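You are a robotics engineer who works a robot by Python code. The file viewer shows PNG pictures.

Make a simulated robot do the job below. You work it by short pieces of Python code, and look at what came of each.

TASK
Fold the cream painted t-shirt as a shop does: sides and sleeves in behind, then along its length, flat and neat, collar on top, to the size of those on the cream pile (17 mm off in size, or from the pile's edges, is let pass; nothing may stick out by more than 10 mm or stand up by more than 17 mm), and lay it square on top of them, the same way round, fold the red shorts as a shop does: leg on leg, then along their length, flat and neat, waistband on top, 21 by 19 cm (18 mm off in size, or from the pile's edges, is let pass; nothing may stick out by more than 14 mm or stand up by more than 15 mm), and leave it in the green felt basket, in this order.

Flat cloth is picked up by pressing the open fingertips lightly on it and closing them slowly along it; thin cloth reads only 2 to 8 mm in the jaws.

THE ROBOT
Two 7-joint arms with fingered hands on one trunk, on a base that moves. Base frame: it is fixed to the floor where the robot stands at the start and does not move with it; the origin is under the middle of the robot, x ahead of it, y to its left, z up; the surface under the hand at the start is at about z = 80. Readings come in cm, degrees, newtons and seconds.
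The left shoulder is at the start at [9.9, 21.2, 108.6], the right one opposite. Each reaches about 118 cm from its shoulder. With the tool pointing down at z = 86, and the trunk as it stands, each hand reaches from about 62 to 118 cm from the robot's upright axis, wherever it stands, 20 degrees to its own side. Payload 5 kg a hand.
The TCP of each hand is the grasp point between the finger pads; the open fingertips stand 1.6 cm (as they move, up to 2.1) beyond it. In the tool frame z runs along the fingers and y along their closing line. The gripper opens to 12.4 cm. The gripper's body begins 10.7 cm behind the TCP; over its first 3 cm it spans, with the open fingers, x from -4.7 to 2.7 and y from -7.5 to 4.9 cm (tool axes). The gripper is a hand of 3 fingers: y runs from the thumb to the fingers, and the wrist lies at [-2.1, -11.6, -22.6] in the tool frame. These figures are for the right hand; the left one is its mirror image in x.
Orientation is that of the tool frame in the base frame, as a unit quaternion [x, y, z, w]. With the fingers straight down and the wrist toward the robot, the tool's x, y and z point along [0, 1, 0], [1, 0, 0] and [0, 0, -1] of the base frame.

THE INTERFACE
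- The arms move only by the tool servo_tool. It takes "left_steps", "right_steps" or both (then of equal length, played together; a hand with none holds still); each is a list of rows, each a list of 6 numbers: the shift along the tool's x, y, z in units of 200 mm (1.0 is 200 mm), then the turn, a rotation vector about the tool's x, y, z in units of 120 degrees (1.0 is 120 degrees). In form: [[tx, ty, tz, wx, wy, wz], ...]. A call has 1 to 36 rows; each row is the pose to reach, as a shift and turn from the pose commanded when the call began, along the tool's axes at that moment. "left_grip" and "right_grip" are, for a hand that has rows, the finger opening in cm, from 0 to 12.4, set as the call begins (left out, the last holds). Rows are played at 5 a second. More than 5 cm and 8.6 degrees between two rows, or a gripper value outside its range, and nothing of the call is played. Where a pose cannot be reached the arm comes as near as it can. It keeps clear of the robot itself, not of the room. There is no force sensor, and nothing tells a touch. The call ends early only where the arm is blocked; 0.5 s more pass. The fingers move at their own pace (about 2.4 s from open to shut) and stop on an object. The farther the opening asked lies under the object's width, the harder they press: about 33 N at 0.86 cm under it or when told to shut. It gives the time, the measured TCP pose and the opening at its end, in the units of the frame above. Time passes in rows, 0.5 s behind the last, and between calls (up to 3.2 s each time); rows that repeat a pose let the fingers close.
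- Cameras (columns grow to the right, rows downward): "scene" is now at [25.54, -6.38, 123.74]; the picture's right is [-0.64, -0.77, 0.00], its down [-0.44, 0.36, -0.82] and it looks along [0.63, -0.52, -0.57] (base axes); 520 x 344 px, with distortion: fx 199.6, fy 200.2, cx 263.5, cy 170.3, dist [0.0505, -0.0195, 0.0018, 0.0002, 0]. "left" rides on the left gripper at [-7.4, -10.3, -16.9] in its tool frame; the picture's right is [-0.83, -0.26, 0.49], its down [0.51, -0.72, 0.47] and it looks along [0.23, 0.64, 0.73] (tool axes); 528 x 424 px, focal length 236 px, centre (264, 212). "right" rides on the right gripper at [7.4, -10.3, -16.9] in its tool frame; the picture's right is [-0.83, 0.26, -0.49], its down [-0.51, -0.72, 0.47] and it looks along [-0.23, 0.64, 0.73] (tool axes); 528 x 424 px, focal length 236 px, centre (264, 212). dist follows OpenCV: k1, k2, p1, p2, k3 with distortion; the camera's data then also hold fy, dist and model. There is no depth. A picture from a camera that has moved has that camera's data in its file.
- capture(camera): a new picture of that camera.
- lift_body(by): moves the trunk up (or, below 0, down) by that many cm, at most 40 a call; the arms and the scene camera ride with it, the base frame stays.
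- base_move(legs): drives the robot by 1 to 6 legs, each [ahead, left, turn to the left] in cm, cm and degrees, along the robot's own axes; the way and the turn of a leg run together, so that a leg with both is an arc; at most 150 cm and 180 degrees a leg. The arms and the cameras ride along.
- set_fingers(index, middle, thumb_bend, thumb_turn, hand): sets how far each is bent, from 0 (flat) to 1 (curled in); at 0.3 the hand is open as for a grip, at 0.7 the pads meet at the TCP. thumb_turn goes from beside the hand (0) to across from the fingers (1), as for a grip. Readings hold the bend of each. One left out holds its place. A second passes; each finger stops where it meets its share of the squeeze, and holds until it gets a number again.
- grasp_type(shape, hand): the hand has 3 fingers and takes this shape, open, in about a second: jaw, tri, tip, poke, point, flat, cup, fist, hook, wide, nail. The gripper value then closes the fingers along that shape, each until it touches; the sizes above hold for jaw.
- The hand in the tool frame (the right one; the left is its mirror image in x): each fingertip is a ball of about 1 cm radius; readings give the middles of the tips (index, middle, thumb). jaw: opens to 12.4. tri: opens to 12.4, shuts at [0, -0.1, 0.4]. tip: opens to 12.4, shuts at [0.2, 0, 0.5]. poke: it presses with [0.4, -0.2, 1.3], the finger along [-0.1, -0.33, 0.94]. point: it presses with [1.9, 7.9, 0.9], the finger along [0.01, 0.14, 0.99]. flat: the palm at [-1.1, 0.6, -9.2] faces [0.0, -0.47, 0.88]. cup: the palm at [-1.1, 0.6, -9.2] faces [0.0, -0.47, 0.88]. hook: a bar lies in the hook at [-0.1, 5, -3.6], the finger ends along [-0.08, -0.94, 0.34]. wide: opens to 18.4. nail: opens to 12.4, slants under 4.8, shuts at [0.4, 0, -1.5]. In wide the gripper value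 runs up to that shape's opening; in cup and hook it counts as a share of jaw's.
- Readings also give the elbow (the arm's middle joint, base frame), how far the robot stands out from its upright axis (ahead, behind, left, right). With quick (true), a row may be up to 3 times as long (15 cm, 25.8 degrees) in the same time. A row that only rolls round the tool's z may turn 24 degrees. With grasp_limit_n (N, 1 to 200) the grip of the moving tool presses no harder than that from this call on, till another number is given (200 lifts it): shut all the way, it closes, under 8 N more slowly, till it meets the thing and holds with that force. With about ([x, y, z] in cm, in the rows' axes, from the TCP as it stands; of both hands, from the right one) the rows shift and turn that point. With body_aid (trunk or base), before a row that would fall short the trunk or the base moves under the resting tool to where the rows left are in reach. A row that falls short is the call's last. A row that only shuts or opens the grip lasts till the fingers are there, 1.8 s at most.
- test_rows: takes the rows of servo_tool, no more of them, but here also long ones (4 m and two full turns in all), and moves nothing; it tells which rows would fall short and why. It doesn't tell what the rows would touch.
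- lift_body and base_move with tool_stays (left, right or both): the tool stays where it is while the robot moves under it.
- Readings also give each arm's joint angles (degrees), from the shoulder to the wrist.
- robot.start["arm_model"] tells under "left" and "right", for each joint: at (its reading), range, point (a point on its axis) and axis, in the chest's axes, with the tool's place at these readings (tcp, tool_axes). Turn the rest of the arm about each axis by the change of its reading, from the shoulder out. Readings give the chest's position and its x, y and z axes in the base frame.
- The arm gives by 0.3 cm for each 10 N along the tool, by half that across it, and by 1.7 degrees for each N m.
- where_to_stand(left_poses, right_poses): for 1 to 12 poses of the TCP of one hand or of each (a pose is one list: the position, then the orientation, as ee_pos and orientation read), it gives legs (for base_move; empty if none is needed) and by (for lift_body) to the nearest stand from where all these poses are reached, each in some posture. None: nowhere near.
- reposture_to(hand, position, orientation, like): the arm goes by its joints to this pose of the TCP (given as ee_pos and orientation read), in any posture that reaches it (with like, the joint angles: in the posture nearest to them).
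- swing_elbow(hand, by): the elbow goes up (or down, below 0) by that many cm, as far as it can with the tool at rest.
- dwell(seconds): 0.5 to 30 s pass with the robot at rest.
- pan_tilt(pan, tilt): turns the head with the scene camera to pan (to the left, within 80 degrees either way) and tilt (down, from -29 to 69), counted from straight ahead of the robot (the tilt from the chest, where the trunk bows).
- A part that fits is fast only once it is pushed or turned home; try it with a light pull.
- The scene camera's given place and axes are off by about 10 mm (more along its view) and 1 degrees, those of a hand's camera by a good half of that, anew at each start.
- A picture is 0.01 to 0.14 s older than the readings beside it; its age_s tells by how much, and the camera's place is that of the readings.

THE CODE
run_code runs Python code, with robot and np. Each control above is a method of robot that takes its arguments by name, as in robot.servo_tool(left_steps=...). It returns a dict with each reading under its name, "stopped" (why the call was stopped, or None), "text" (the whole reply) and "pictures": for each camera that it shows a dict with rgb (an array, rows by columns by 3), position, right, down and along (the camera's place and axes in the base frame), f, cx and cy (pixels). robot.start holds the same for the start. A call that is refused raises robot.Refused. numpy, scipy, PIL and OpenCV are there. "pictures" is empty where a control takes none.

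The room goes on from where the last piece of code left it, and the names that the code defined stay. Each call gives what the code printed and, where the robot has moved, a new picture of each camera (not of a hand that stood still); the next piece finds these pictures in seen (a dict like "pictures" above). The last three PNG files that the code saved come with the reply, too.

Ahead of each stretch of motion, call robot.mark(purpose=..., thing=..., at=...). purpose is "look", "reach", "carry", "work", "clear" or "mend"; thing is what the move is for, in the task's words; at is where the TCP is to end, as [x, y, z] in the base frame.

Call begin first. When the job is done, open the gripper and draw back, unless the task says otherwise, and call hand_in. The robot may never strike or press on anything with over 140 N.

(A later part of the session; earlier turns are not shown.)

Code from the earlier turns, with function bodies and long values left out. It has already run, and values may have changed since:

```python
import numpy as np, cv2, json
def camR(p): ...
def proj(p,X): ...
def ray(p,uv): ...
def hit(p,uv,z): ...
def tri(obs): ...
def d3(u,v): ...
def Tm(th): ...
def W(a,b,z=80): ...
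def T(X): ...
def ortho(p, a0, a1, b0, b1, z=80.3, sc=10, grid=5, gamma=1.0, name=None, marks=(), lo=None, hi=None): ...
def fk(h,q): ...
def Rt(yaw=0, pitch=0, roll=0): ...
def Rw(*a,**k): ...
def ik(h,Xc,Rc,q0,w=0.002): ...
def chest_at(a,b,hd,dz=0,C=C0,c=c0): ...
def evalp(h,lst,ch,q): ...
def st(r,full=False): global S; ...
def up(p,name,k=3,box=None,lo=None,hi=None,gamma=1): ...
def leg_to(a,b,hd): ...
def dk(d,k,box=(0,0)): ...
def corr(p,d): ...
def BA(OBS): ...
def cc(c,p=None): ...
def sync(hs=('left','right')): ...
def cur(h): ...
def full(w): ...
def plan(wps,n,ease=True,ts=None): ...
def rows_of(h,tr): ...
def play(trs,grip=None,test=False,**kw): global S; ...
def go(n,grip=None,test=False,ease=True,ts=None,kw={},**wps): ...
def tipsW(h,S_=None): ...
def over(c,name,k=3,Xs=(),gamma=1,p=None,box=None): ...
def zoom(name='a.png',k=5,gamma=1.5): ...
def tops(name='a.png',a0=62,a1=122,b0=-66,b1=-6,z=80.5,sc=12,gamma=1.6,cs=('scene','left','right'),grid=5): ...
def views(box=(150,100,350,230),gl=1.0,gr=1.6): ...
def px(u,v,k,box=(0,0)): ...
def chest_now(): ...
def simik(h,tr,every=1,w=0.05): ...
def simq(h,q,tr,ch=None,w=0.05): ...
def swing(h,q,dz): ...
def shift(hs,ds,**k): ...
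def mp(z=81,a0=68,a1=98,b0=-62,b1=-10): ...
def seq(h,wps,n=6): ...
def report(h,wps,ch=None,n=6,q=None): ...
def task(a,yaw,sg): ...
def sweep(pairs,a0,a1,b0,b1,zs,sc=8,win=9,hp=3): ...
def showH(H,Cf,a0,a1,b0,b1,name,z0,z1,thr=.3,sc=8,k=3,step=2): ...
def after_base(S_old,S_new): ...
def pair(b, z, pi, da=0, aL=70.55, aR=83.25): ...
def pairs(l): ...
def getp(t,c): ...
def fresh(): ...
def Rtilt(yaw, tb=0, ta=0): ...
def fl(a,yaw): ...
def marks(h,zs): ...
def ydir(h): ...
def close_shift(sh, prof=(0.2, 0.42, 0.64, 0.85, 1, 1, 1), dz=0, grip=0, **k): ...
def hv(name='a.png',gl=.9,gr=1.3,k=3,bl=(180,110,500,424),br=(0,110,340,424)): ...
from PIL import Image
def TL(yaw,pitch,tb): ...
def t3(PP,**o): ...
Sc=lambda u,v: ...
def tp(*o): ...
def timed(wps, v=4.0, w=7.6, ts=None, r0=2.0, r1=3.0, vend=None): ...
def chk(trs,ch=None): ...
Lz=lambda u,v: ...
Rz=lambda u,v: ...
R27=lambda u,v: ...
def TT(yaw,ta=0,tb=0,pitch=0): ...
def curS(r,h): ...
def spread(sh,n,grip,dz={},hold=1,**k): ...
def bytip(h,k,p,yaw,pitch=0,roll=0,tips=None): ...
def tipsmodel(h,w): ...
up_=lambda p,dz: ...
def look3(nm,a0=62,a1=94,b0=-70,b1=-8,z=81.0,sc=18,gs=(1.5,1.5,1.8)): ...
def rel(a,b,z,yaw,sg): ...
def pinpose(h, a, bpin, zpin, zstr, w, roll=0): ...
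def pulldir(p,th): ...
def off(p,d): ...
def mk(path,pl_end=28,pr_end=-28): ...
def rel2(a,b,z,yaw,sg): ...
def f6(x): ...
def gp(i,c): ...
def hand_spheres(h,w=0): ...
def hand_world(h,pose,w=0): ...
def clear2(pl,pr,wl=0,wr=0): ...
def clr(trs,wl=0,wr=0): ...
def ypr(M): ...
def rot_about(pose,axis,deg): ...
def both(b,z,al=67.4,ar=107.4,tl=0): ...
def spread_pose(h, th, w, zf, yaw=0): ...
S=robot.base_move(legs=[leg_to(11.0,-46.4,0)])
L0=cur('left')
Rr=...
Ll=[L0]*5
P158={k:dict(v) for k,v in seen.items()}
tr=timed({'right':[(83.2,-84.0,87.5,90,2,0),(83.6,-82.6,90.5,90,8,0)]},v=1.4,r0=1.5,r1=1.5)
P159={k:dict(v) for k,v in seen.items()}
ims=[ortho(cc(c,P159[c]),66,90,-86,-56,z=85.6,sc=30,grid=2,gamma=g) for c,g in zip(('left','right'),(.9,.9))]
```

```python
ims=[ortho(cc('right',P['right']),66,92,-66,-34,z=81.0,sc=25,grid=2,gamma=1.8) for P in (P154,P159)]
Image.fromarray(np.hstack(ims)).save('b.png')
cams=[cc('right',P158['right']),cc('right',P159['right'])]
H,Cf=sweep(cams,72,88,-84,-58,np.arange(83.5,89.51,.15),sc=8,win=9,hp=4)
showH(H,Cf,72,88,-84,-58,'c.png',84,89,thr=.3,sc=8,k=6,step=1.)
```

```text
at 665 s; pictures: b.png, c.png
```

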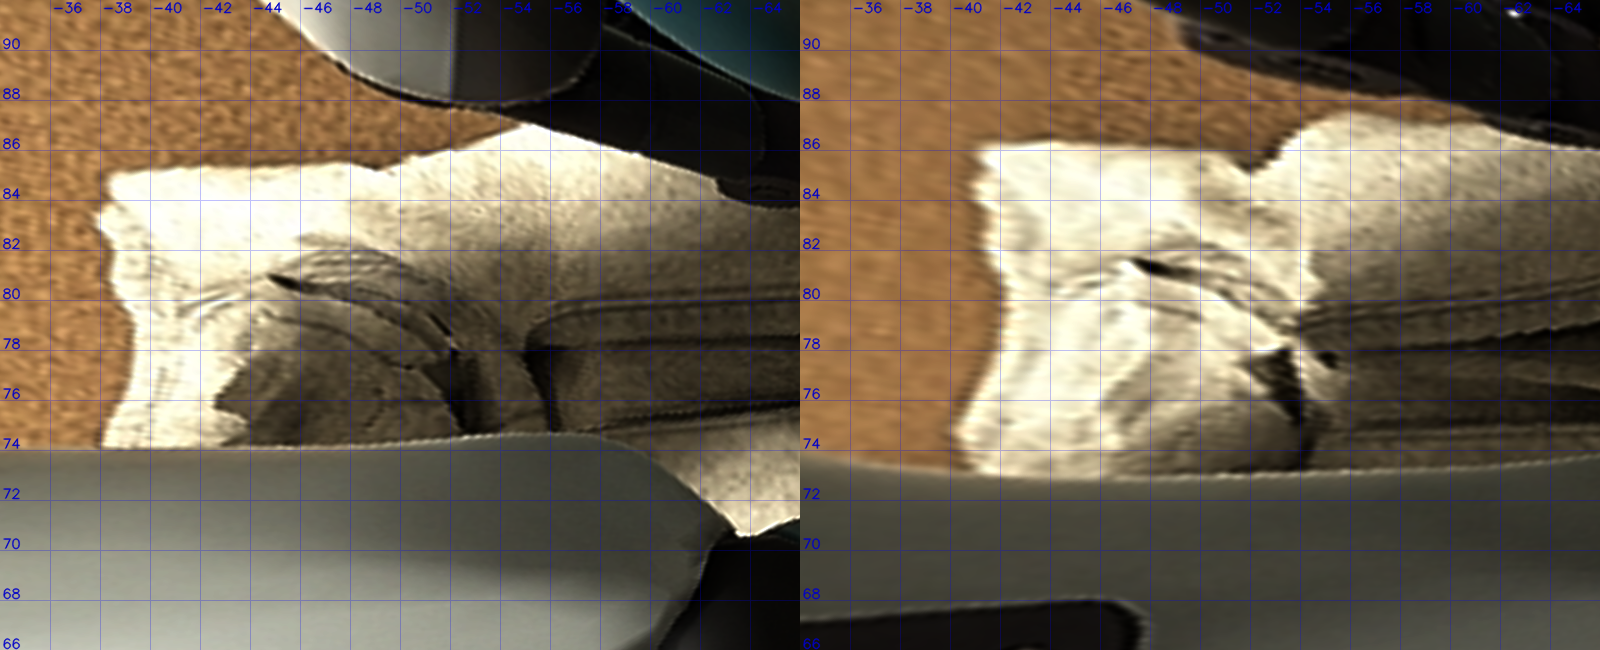

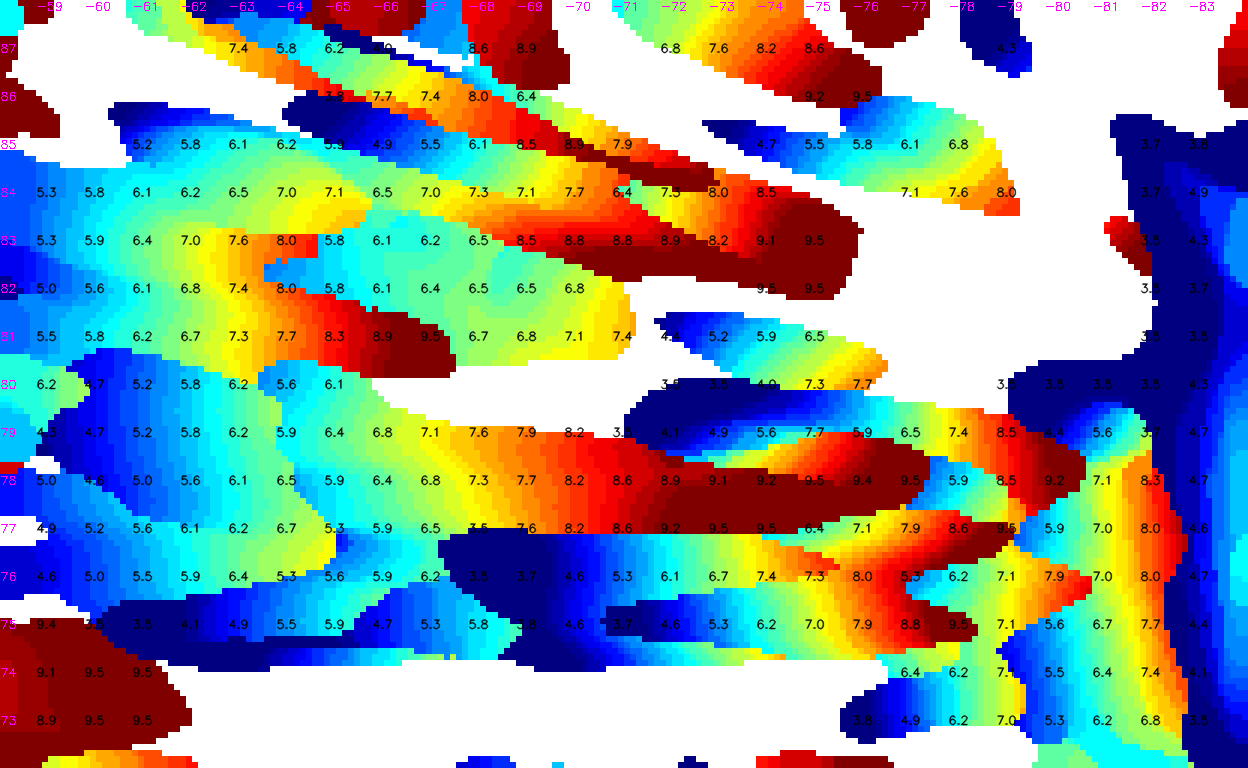

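```python
tl=tipsmodel('left',4.7)
pl=bytip('left','f',(84.0,-45.6,84.5),-90,-10,0,tips=tl); print(np.round(pl,1))
robot.mark(purpose="mend",thing="cream painted t-shirt",at=[float(x) for x in W(*pl[:3])])
wl=[(71.0,-82.8,88.0,-90,0,0),(71.6,-78,91,-90,-1,0),(74.5,-64,92,-90,-4,0),(80.5,-48,89.5,-90,-8,0),pl]
wr=[(83.4,-83.4,89.6,90,6,0),(83.1,-84.2,88.2,90,3,0),(82.9,-84.5,86.8,90,0,0),(82.9,-84.5,86.0,90,0,0),(82.9,-84.5,85.55,90,0,0)]
tr=timed({'left':wl,'right':wr},v=3.6,vend=1.0)
clr(tr,4.7,5.5); chk(tr); r=play(tr,test=True)
```

```text
[ 83.6 -42.4  85.6 -90.  -10.    0. ]
hand clearance 4.8
left 18 rows; maxstep 3.0 |q6|min 62.0 err 0.0 marg 22.0 end [ 83.  32. -69.  88.  83. -73. -42.] elb [ 55.  -3. 109.]
right 18 rows; maxstep 1.0 |q6|min 75.0 err 0.0 marg 37.0 end [ 78.  57. -61.  78. 109. -75. -79.] elb [  42. -106.  113.]
every row is in reach
left fingertips at the last pose, as now bent (base frame): [[57.7, -75.2, 84.4], [59.8, -76.1, 84.4], [61.4, -68.8, 85.7]]
right fingertips at the last pose, as now bent (base frame): [[43.0, -106.9, 85.1], [45.2, -107.9, 85.1], [40.8, -114.1, 85.2]]
at 665 s; pictures: scene
```

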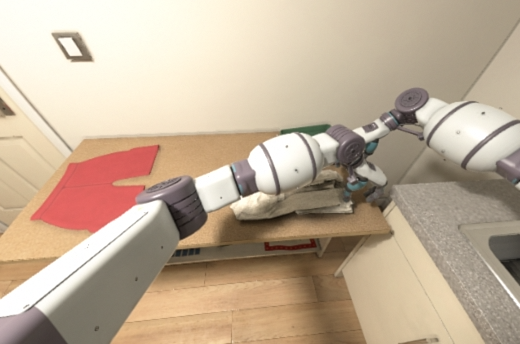

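```python
tr=timed({'left':[(71.0,-83.1,87.5,-90,0,0),(71.0,-82.6,89.8,-90,0,0)],'right':wr},v=1.3,vend=.4,r0=1.5,r1=1.5)
clr(tr,5.5,5.5)
r=play(tr)
fresh(); P160={k:dict(v) for k,v in seen.items()}
over('right','c.png',k=7,gamma=.9,p=P160['right'],box=(100,100,330,320))
over('left','b.png',k=5,gamma=1.0,p=P160['left'],box=(60,200,380,424))
for h in ('left','right'): print(h,np.round([T(x) for x in tipsW(h)],1).tolist())
```

```text
hand clearance 4.5
t 666.9 stopped None wall 30s ["left joints allow a turn about the tool's z of", "right joints allow a turn about the tool's z of"]
  left [ 71.07 -82.69  89.72] err [ 0.07 -0.09 -0.08] rot [-0.1 -0.1  0. ] w 5.44 tipz [89.2  89.18 89.47] tips [[-0.8, 3.67, 0.53], [1.52, 3.73, 0.55], [-0.04, -3.79, 0.24]] elb [ 60. -29. 106.] q [ 84.  -1. -75.  82.  68. -64. -15.]
  right [ 83.02 -84.54  85.81] err [ 0.12 -0.04  0.26] rot [-0.3  0.1 -0.3] w 5.44 tipz [85.43 85.43 85.4 ] tips [[0.74, 3.63, 0.4], [-1.52, 3.72, 0.4], [0.0, -3.72, 0.39]] elb [  42. -106.  114.] q [ 78.  57. -62.  78. 109. -76. -80.]
left [[70.3, -86.4, 89.2], [72.6, -86.4, 89.2], [71.0, -78.9, 89.5]]
right [[82.3, -80.9, 85.4], [84.5, -80.8, 85.4], [83.0, -88.3, 85.4]]
at 667 s; pictures: scene, right, left, c.png, b.png
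```

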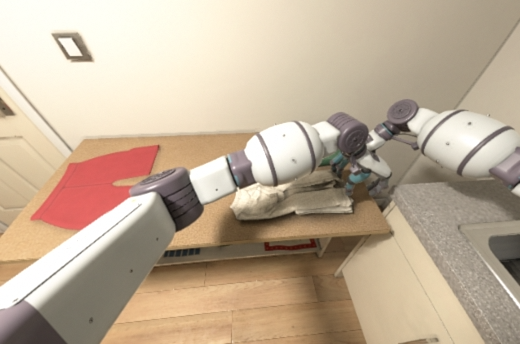

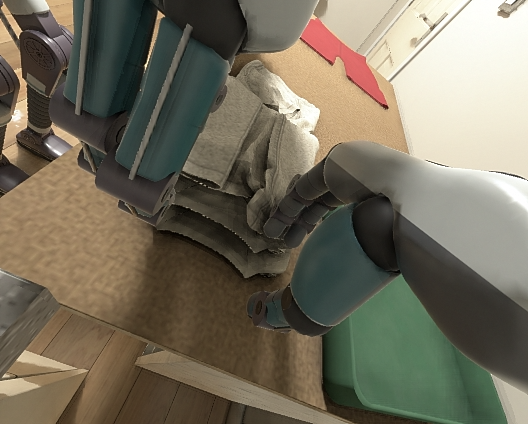

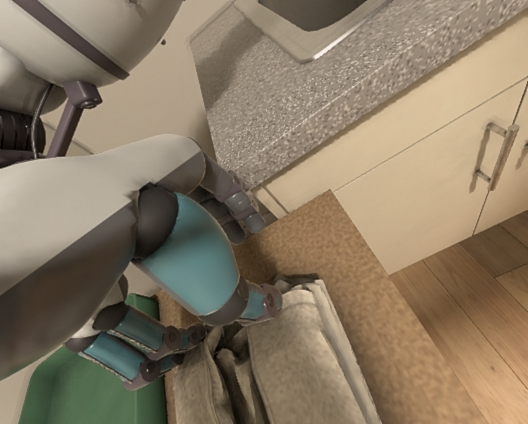

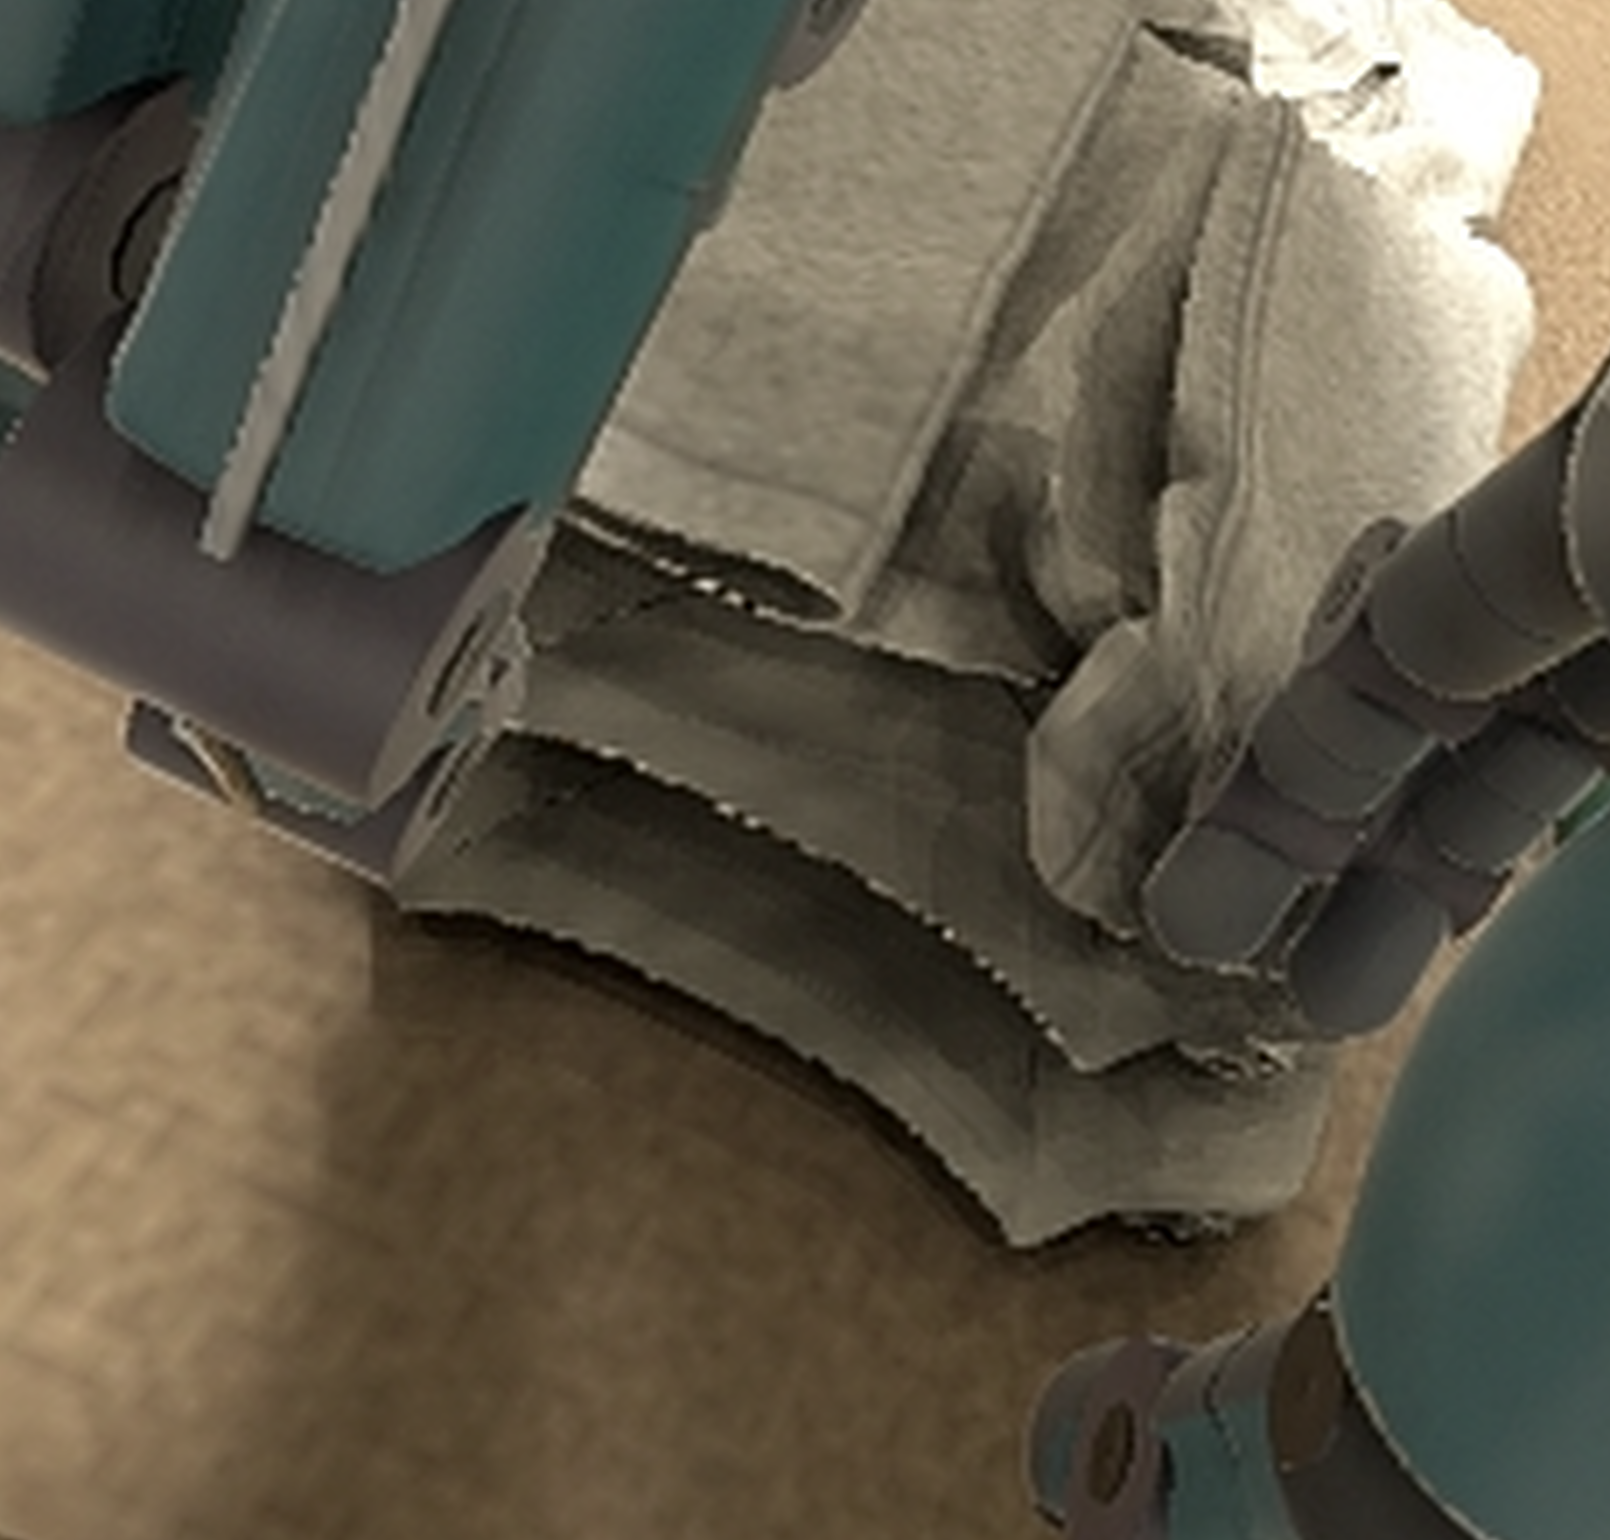

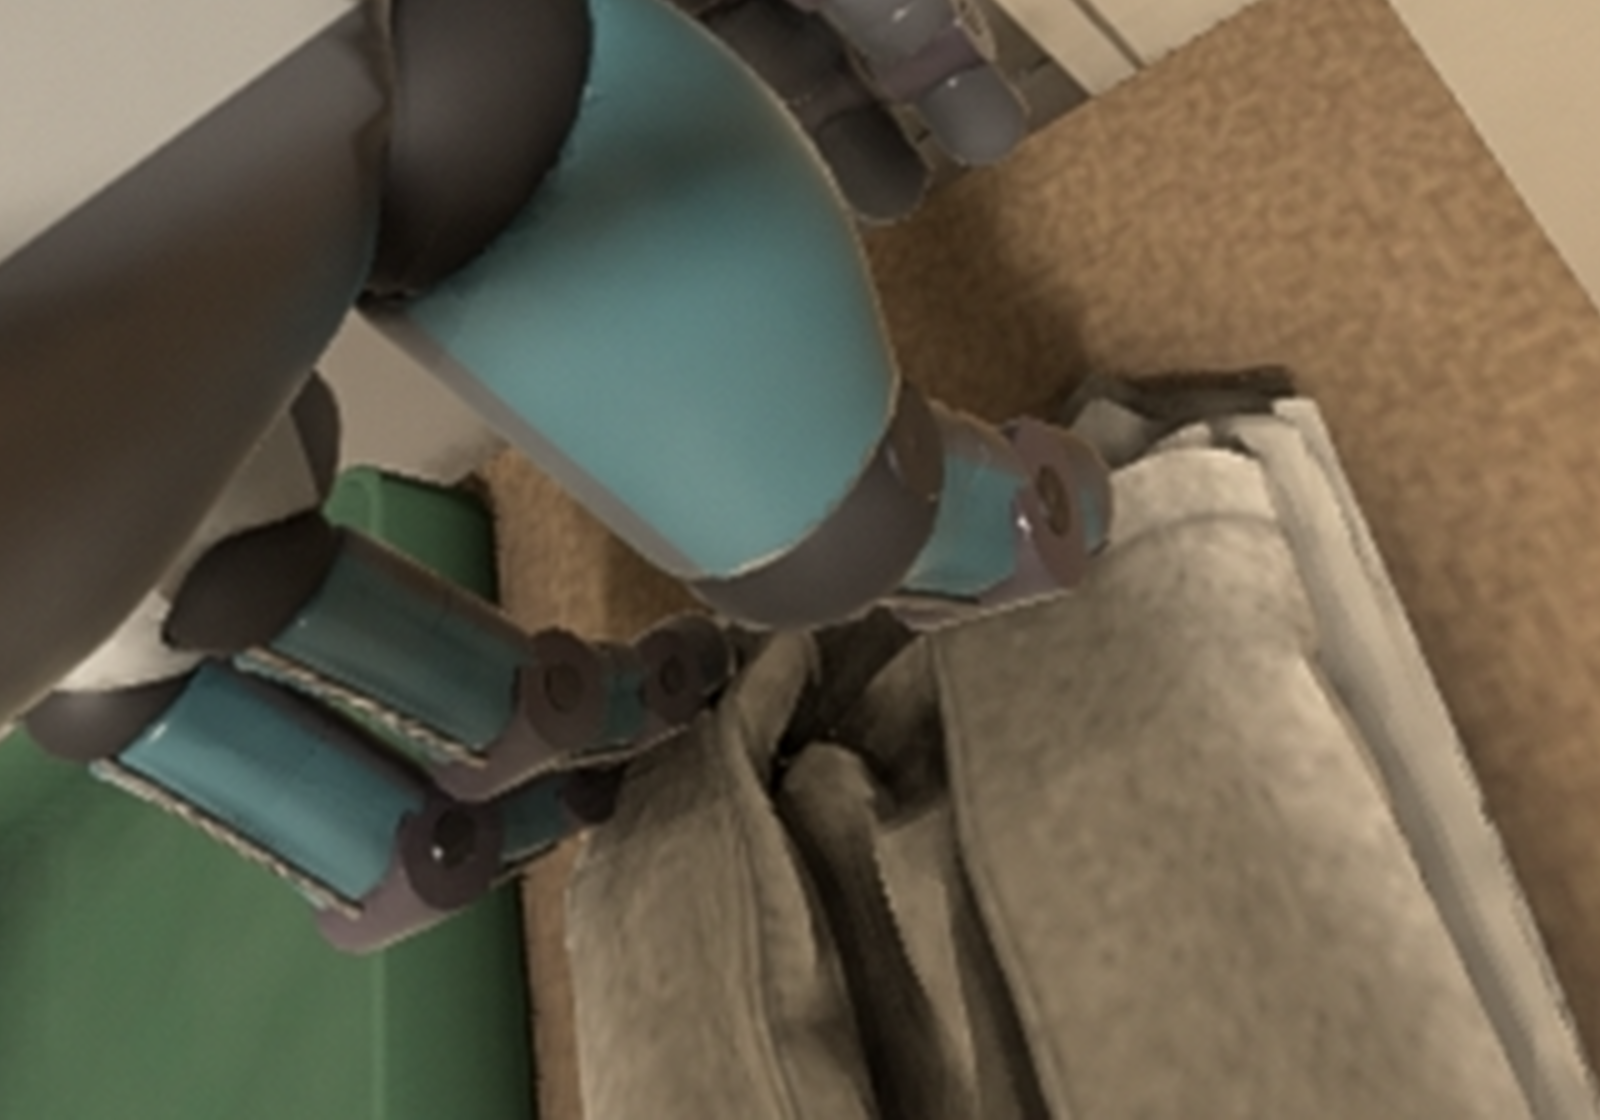

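```python
wl=[(71.6,-77,91.3,-90,-1,0),(74.5,-64,92,-90,-4,0),(80.5,-48,89.8,-90,-8,0),(83.6,-42.4,86.2,-90,-10,0)]
tr=timed({'left':wl},v=3.8,vend=1.0)
chk(tr); clr({'left':tr['left'],'right':np.array([cur('right')]*len(tr['left']))},4.7,5.5)
r=play(tr,grip=4.7)
look3('P161',62,94,-90,-30,z=81.4,sc=18)
over('left','b.png',k=3,gamma=1.2,p=P161['left'])
over('scene','c.png',k=9,gamma=1.2,p=P161['scene'],box=(200,140,385,235))
```

```text
left 16 rows; maxstep 4.0 |q6|min 64.0 err 0.0 marg 23.0 end [ 84.  32. -69.  88.  83. -73. -41.] elb [ 55.  -3. 109.]
hand clearance 4.6
t 670.6 stopped None wall 51s ["left joints allow a turn about the tool's z of"]
  left [ 83.67 -42.38  86.08] err [ 0.07  0.02 -0.12] rot [-0.1 -0.1  0.1] w 4.82 tipz [85.02 85.07 86.33] tips [[-0.87, 3.3, 0.5], [1.53, 3.27, 0.45], [0.04, -3.44, 0.35]] elb [ 55.  -3. 109.] q [ 84.  32. -69.  87.  83. -73. -42.]
at 671 s; pictures: scene, left, a.png, b.png, c.png
```

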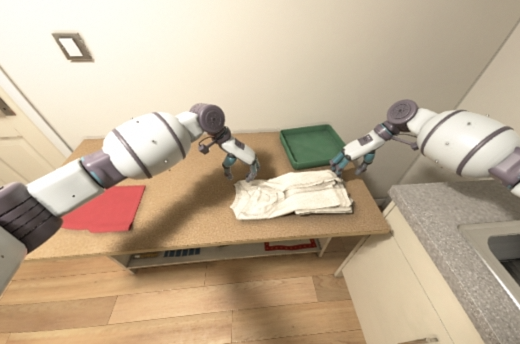

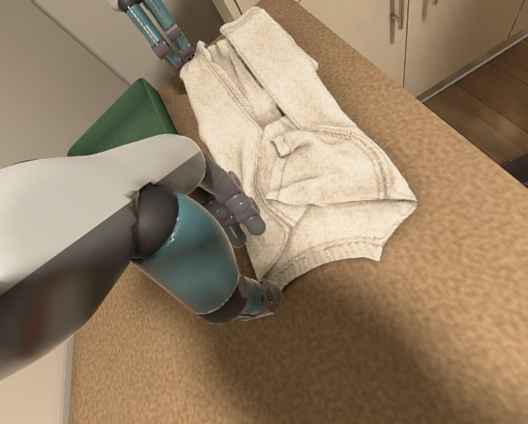

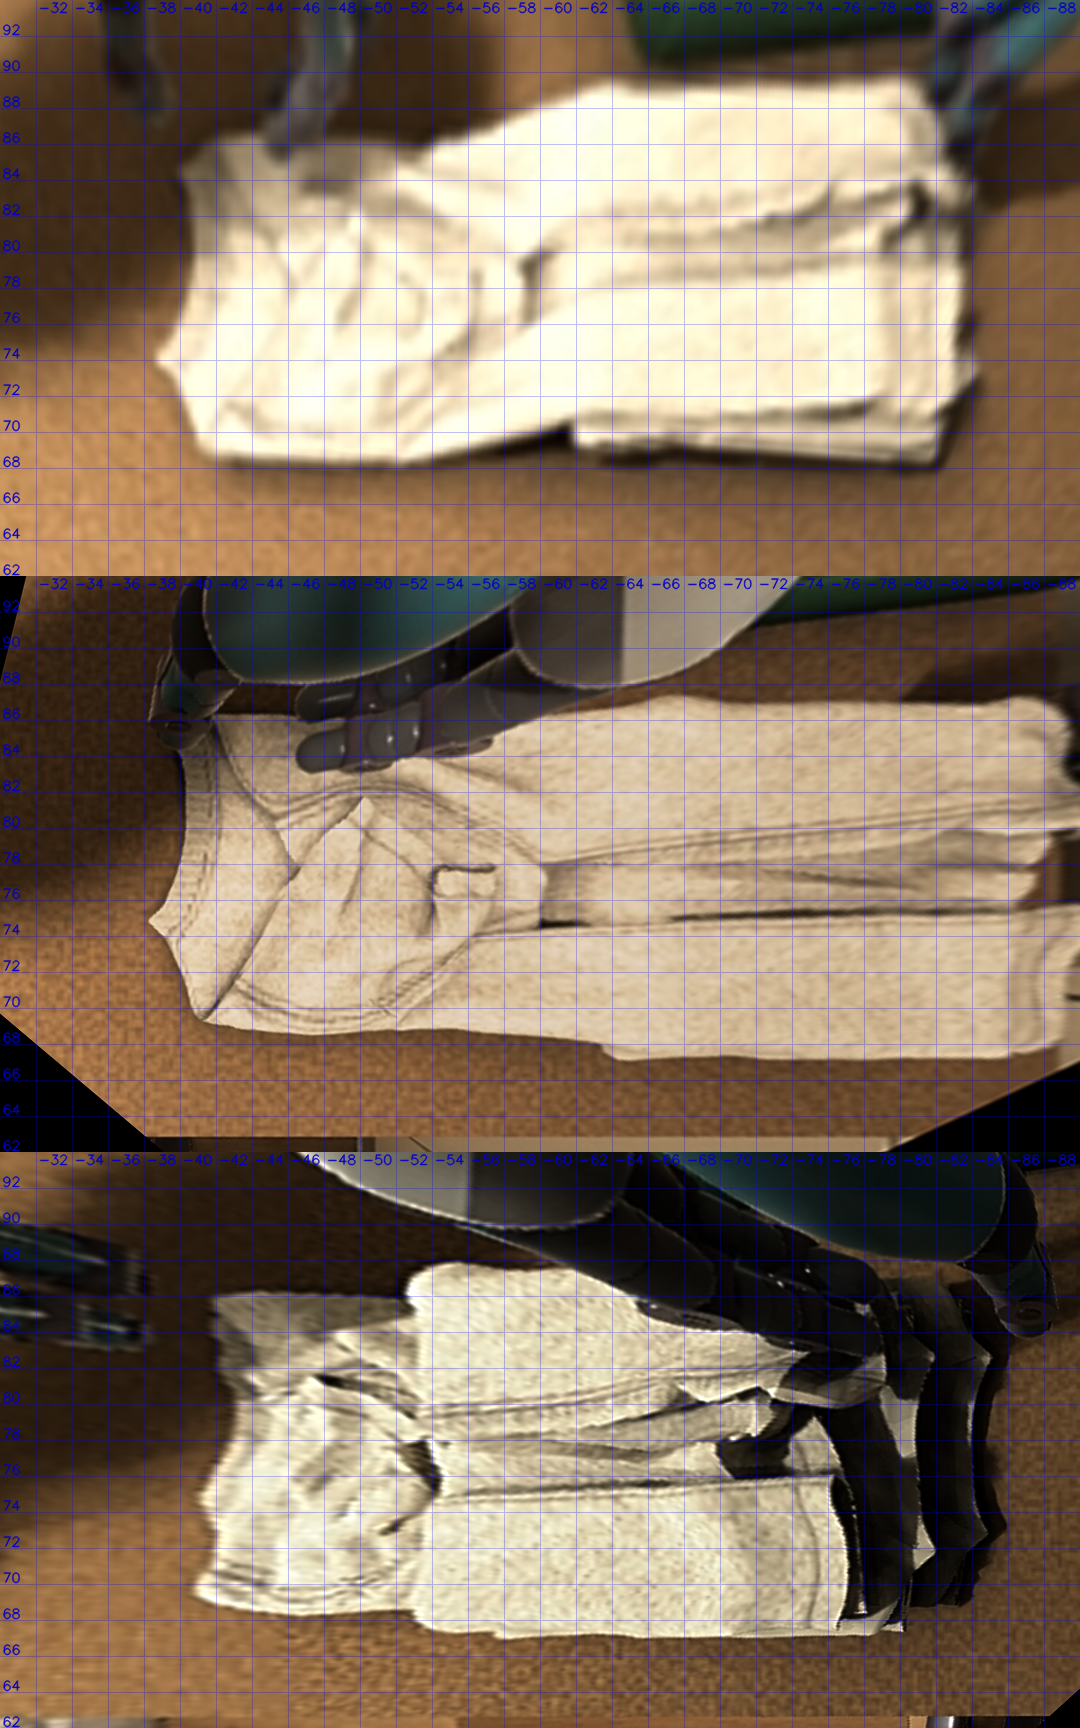

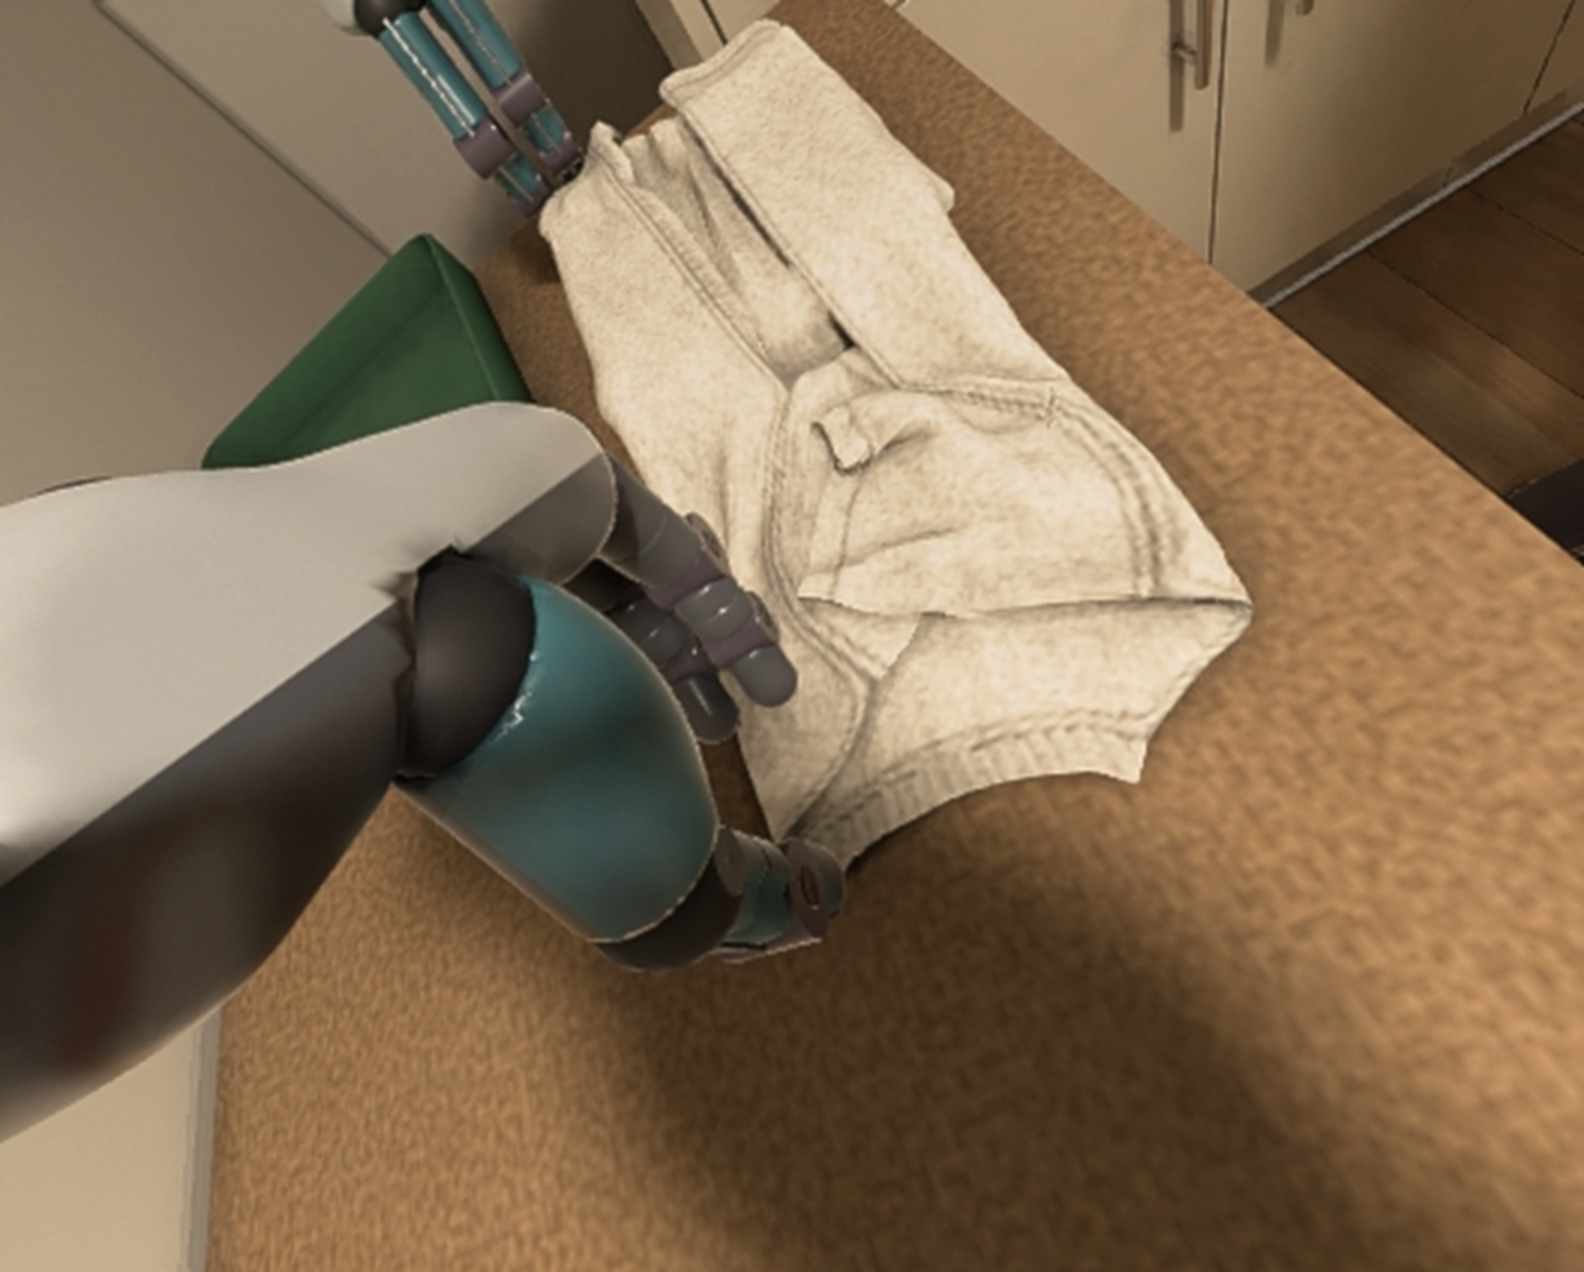

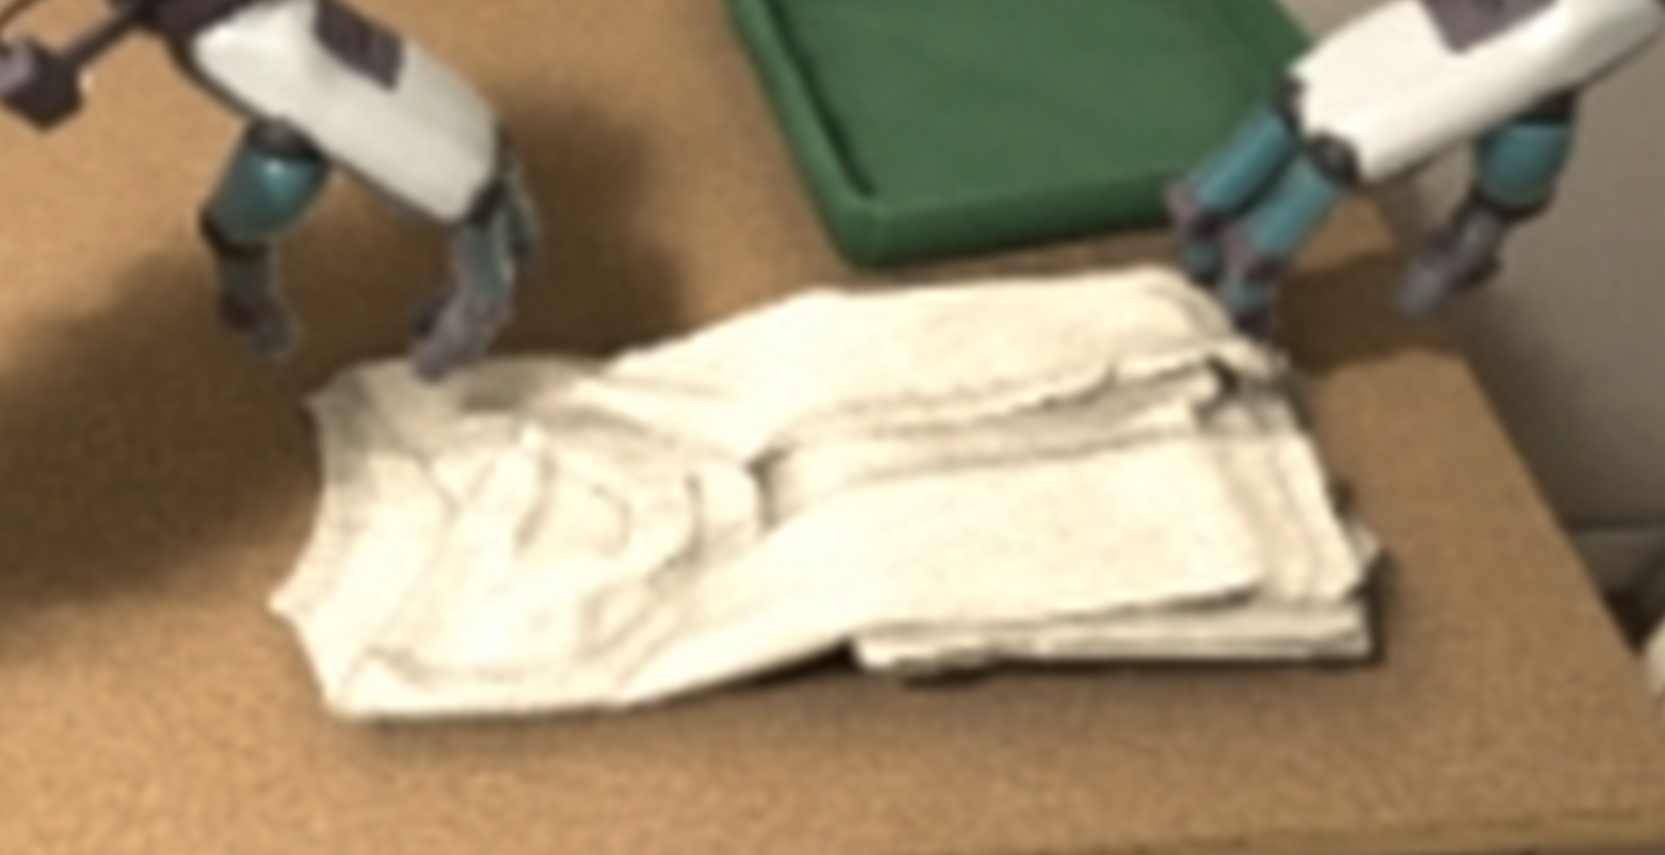

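```python
tl=S['left_fingertips']
pts=[(83.8,-46.0,84.2),(83.8,-46.2,83.0),(83.8,-46.2,82.0),(83.8,-46.2,81.4),(83.8,-46.1,81.1),(83.8,-45.6,81.05),(83.8,-44.9,81.05),(83.8,-44.1,81.05),(83.8,-43.3,81.05),(83.8,-42.7,81.05),(83.8,-42.5,81.05)]
tr={'left':np.array([bytip('left','f',p,-90,-10,0,tips=tl) for p in pts])}
r=play(tr)
look3('P162',62,94,-90,-30,z=85.4,sc=18)
over('left','b.png',k=3,gamma=1.2,p=P162['left'])
over('right','c.png',k=7,gamma=1.3,p=P162['right'],box=(100,60,330,300))
print(np.round([T(x) for x in tipsW('left')],1).tolist())
```

```text
t 673.3 stopped None wall 44s ["left joints allow a turn about the tool's z of"]
  left [ 83.48 -39.73  82.5 ] err [ 0.01 -0.38  0.41] rot [-0.9 -0.   0.1] w 4.79 tipz [81.49 81.62 82.7 ] tips [[-0.75, 3.21, 0.51], [1.53, 3.2, 0.38], [0.04, -3.44, 0.35]] elb [ 54.  -1. 108.] q [ 81.  34. -69.  86.  84. -70. -46.]
[[82.7, -42.8, 81.5], [85.0, -42.8, 81.6], [83.5, -36.3, 82.7]]
at 673 s; pictures: scene, left, a.png, b.png, c.png
```

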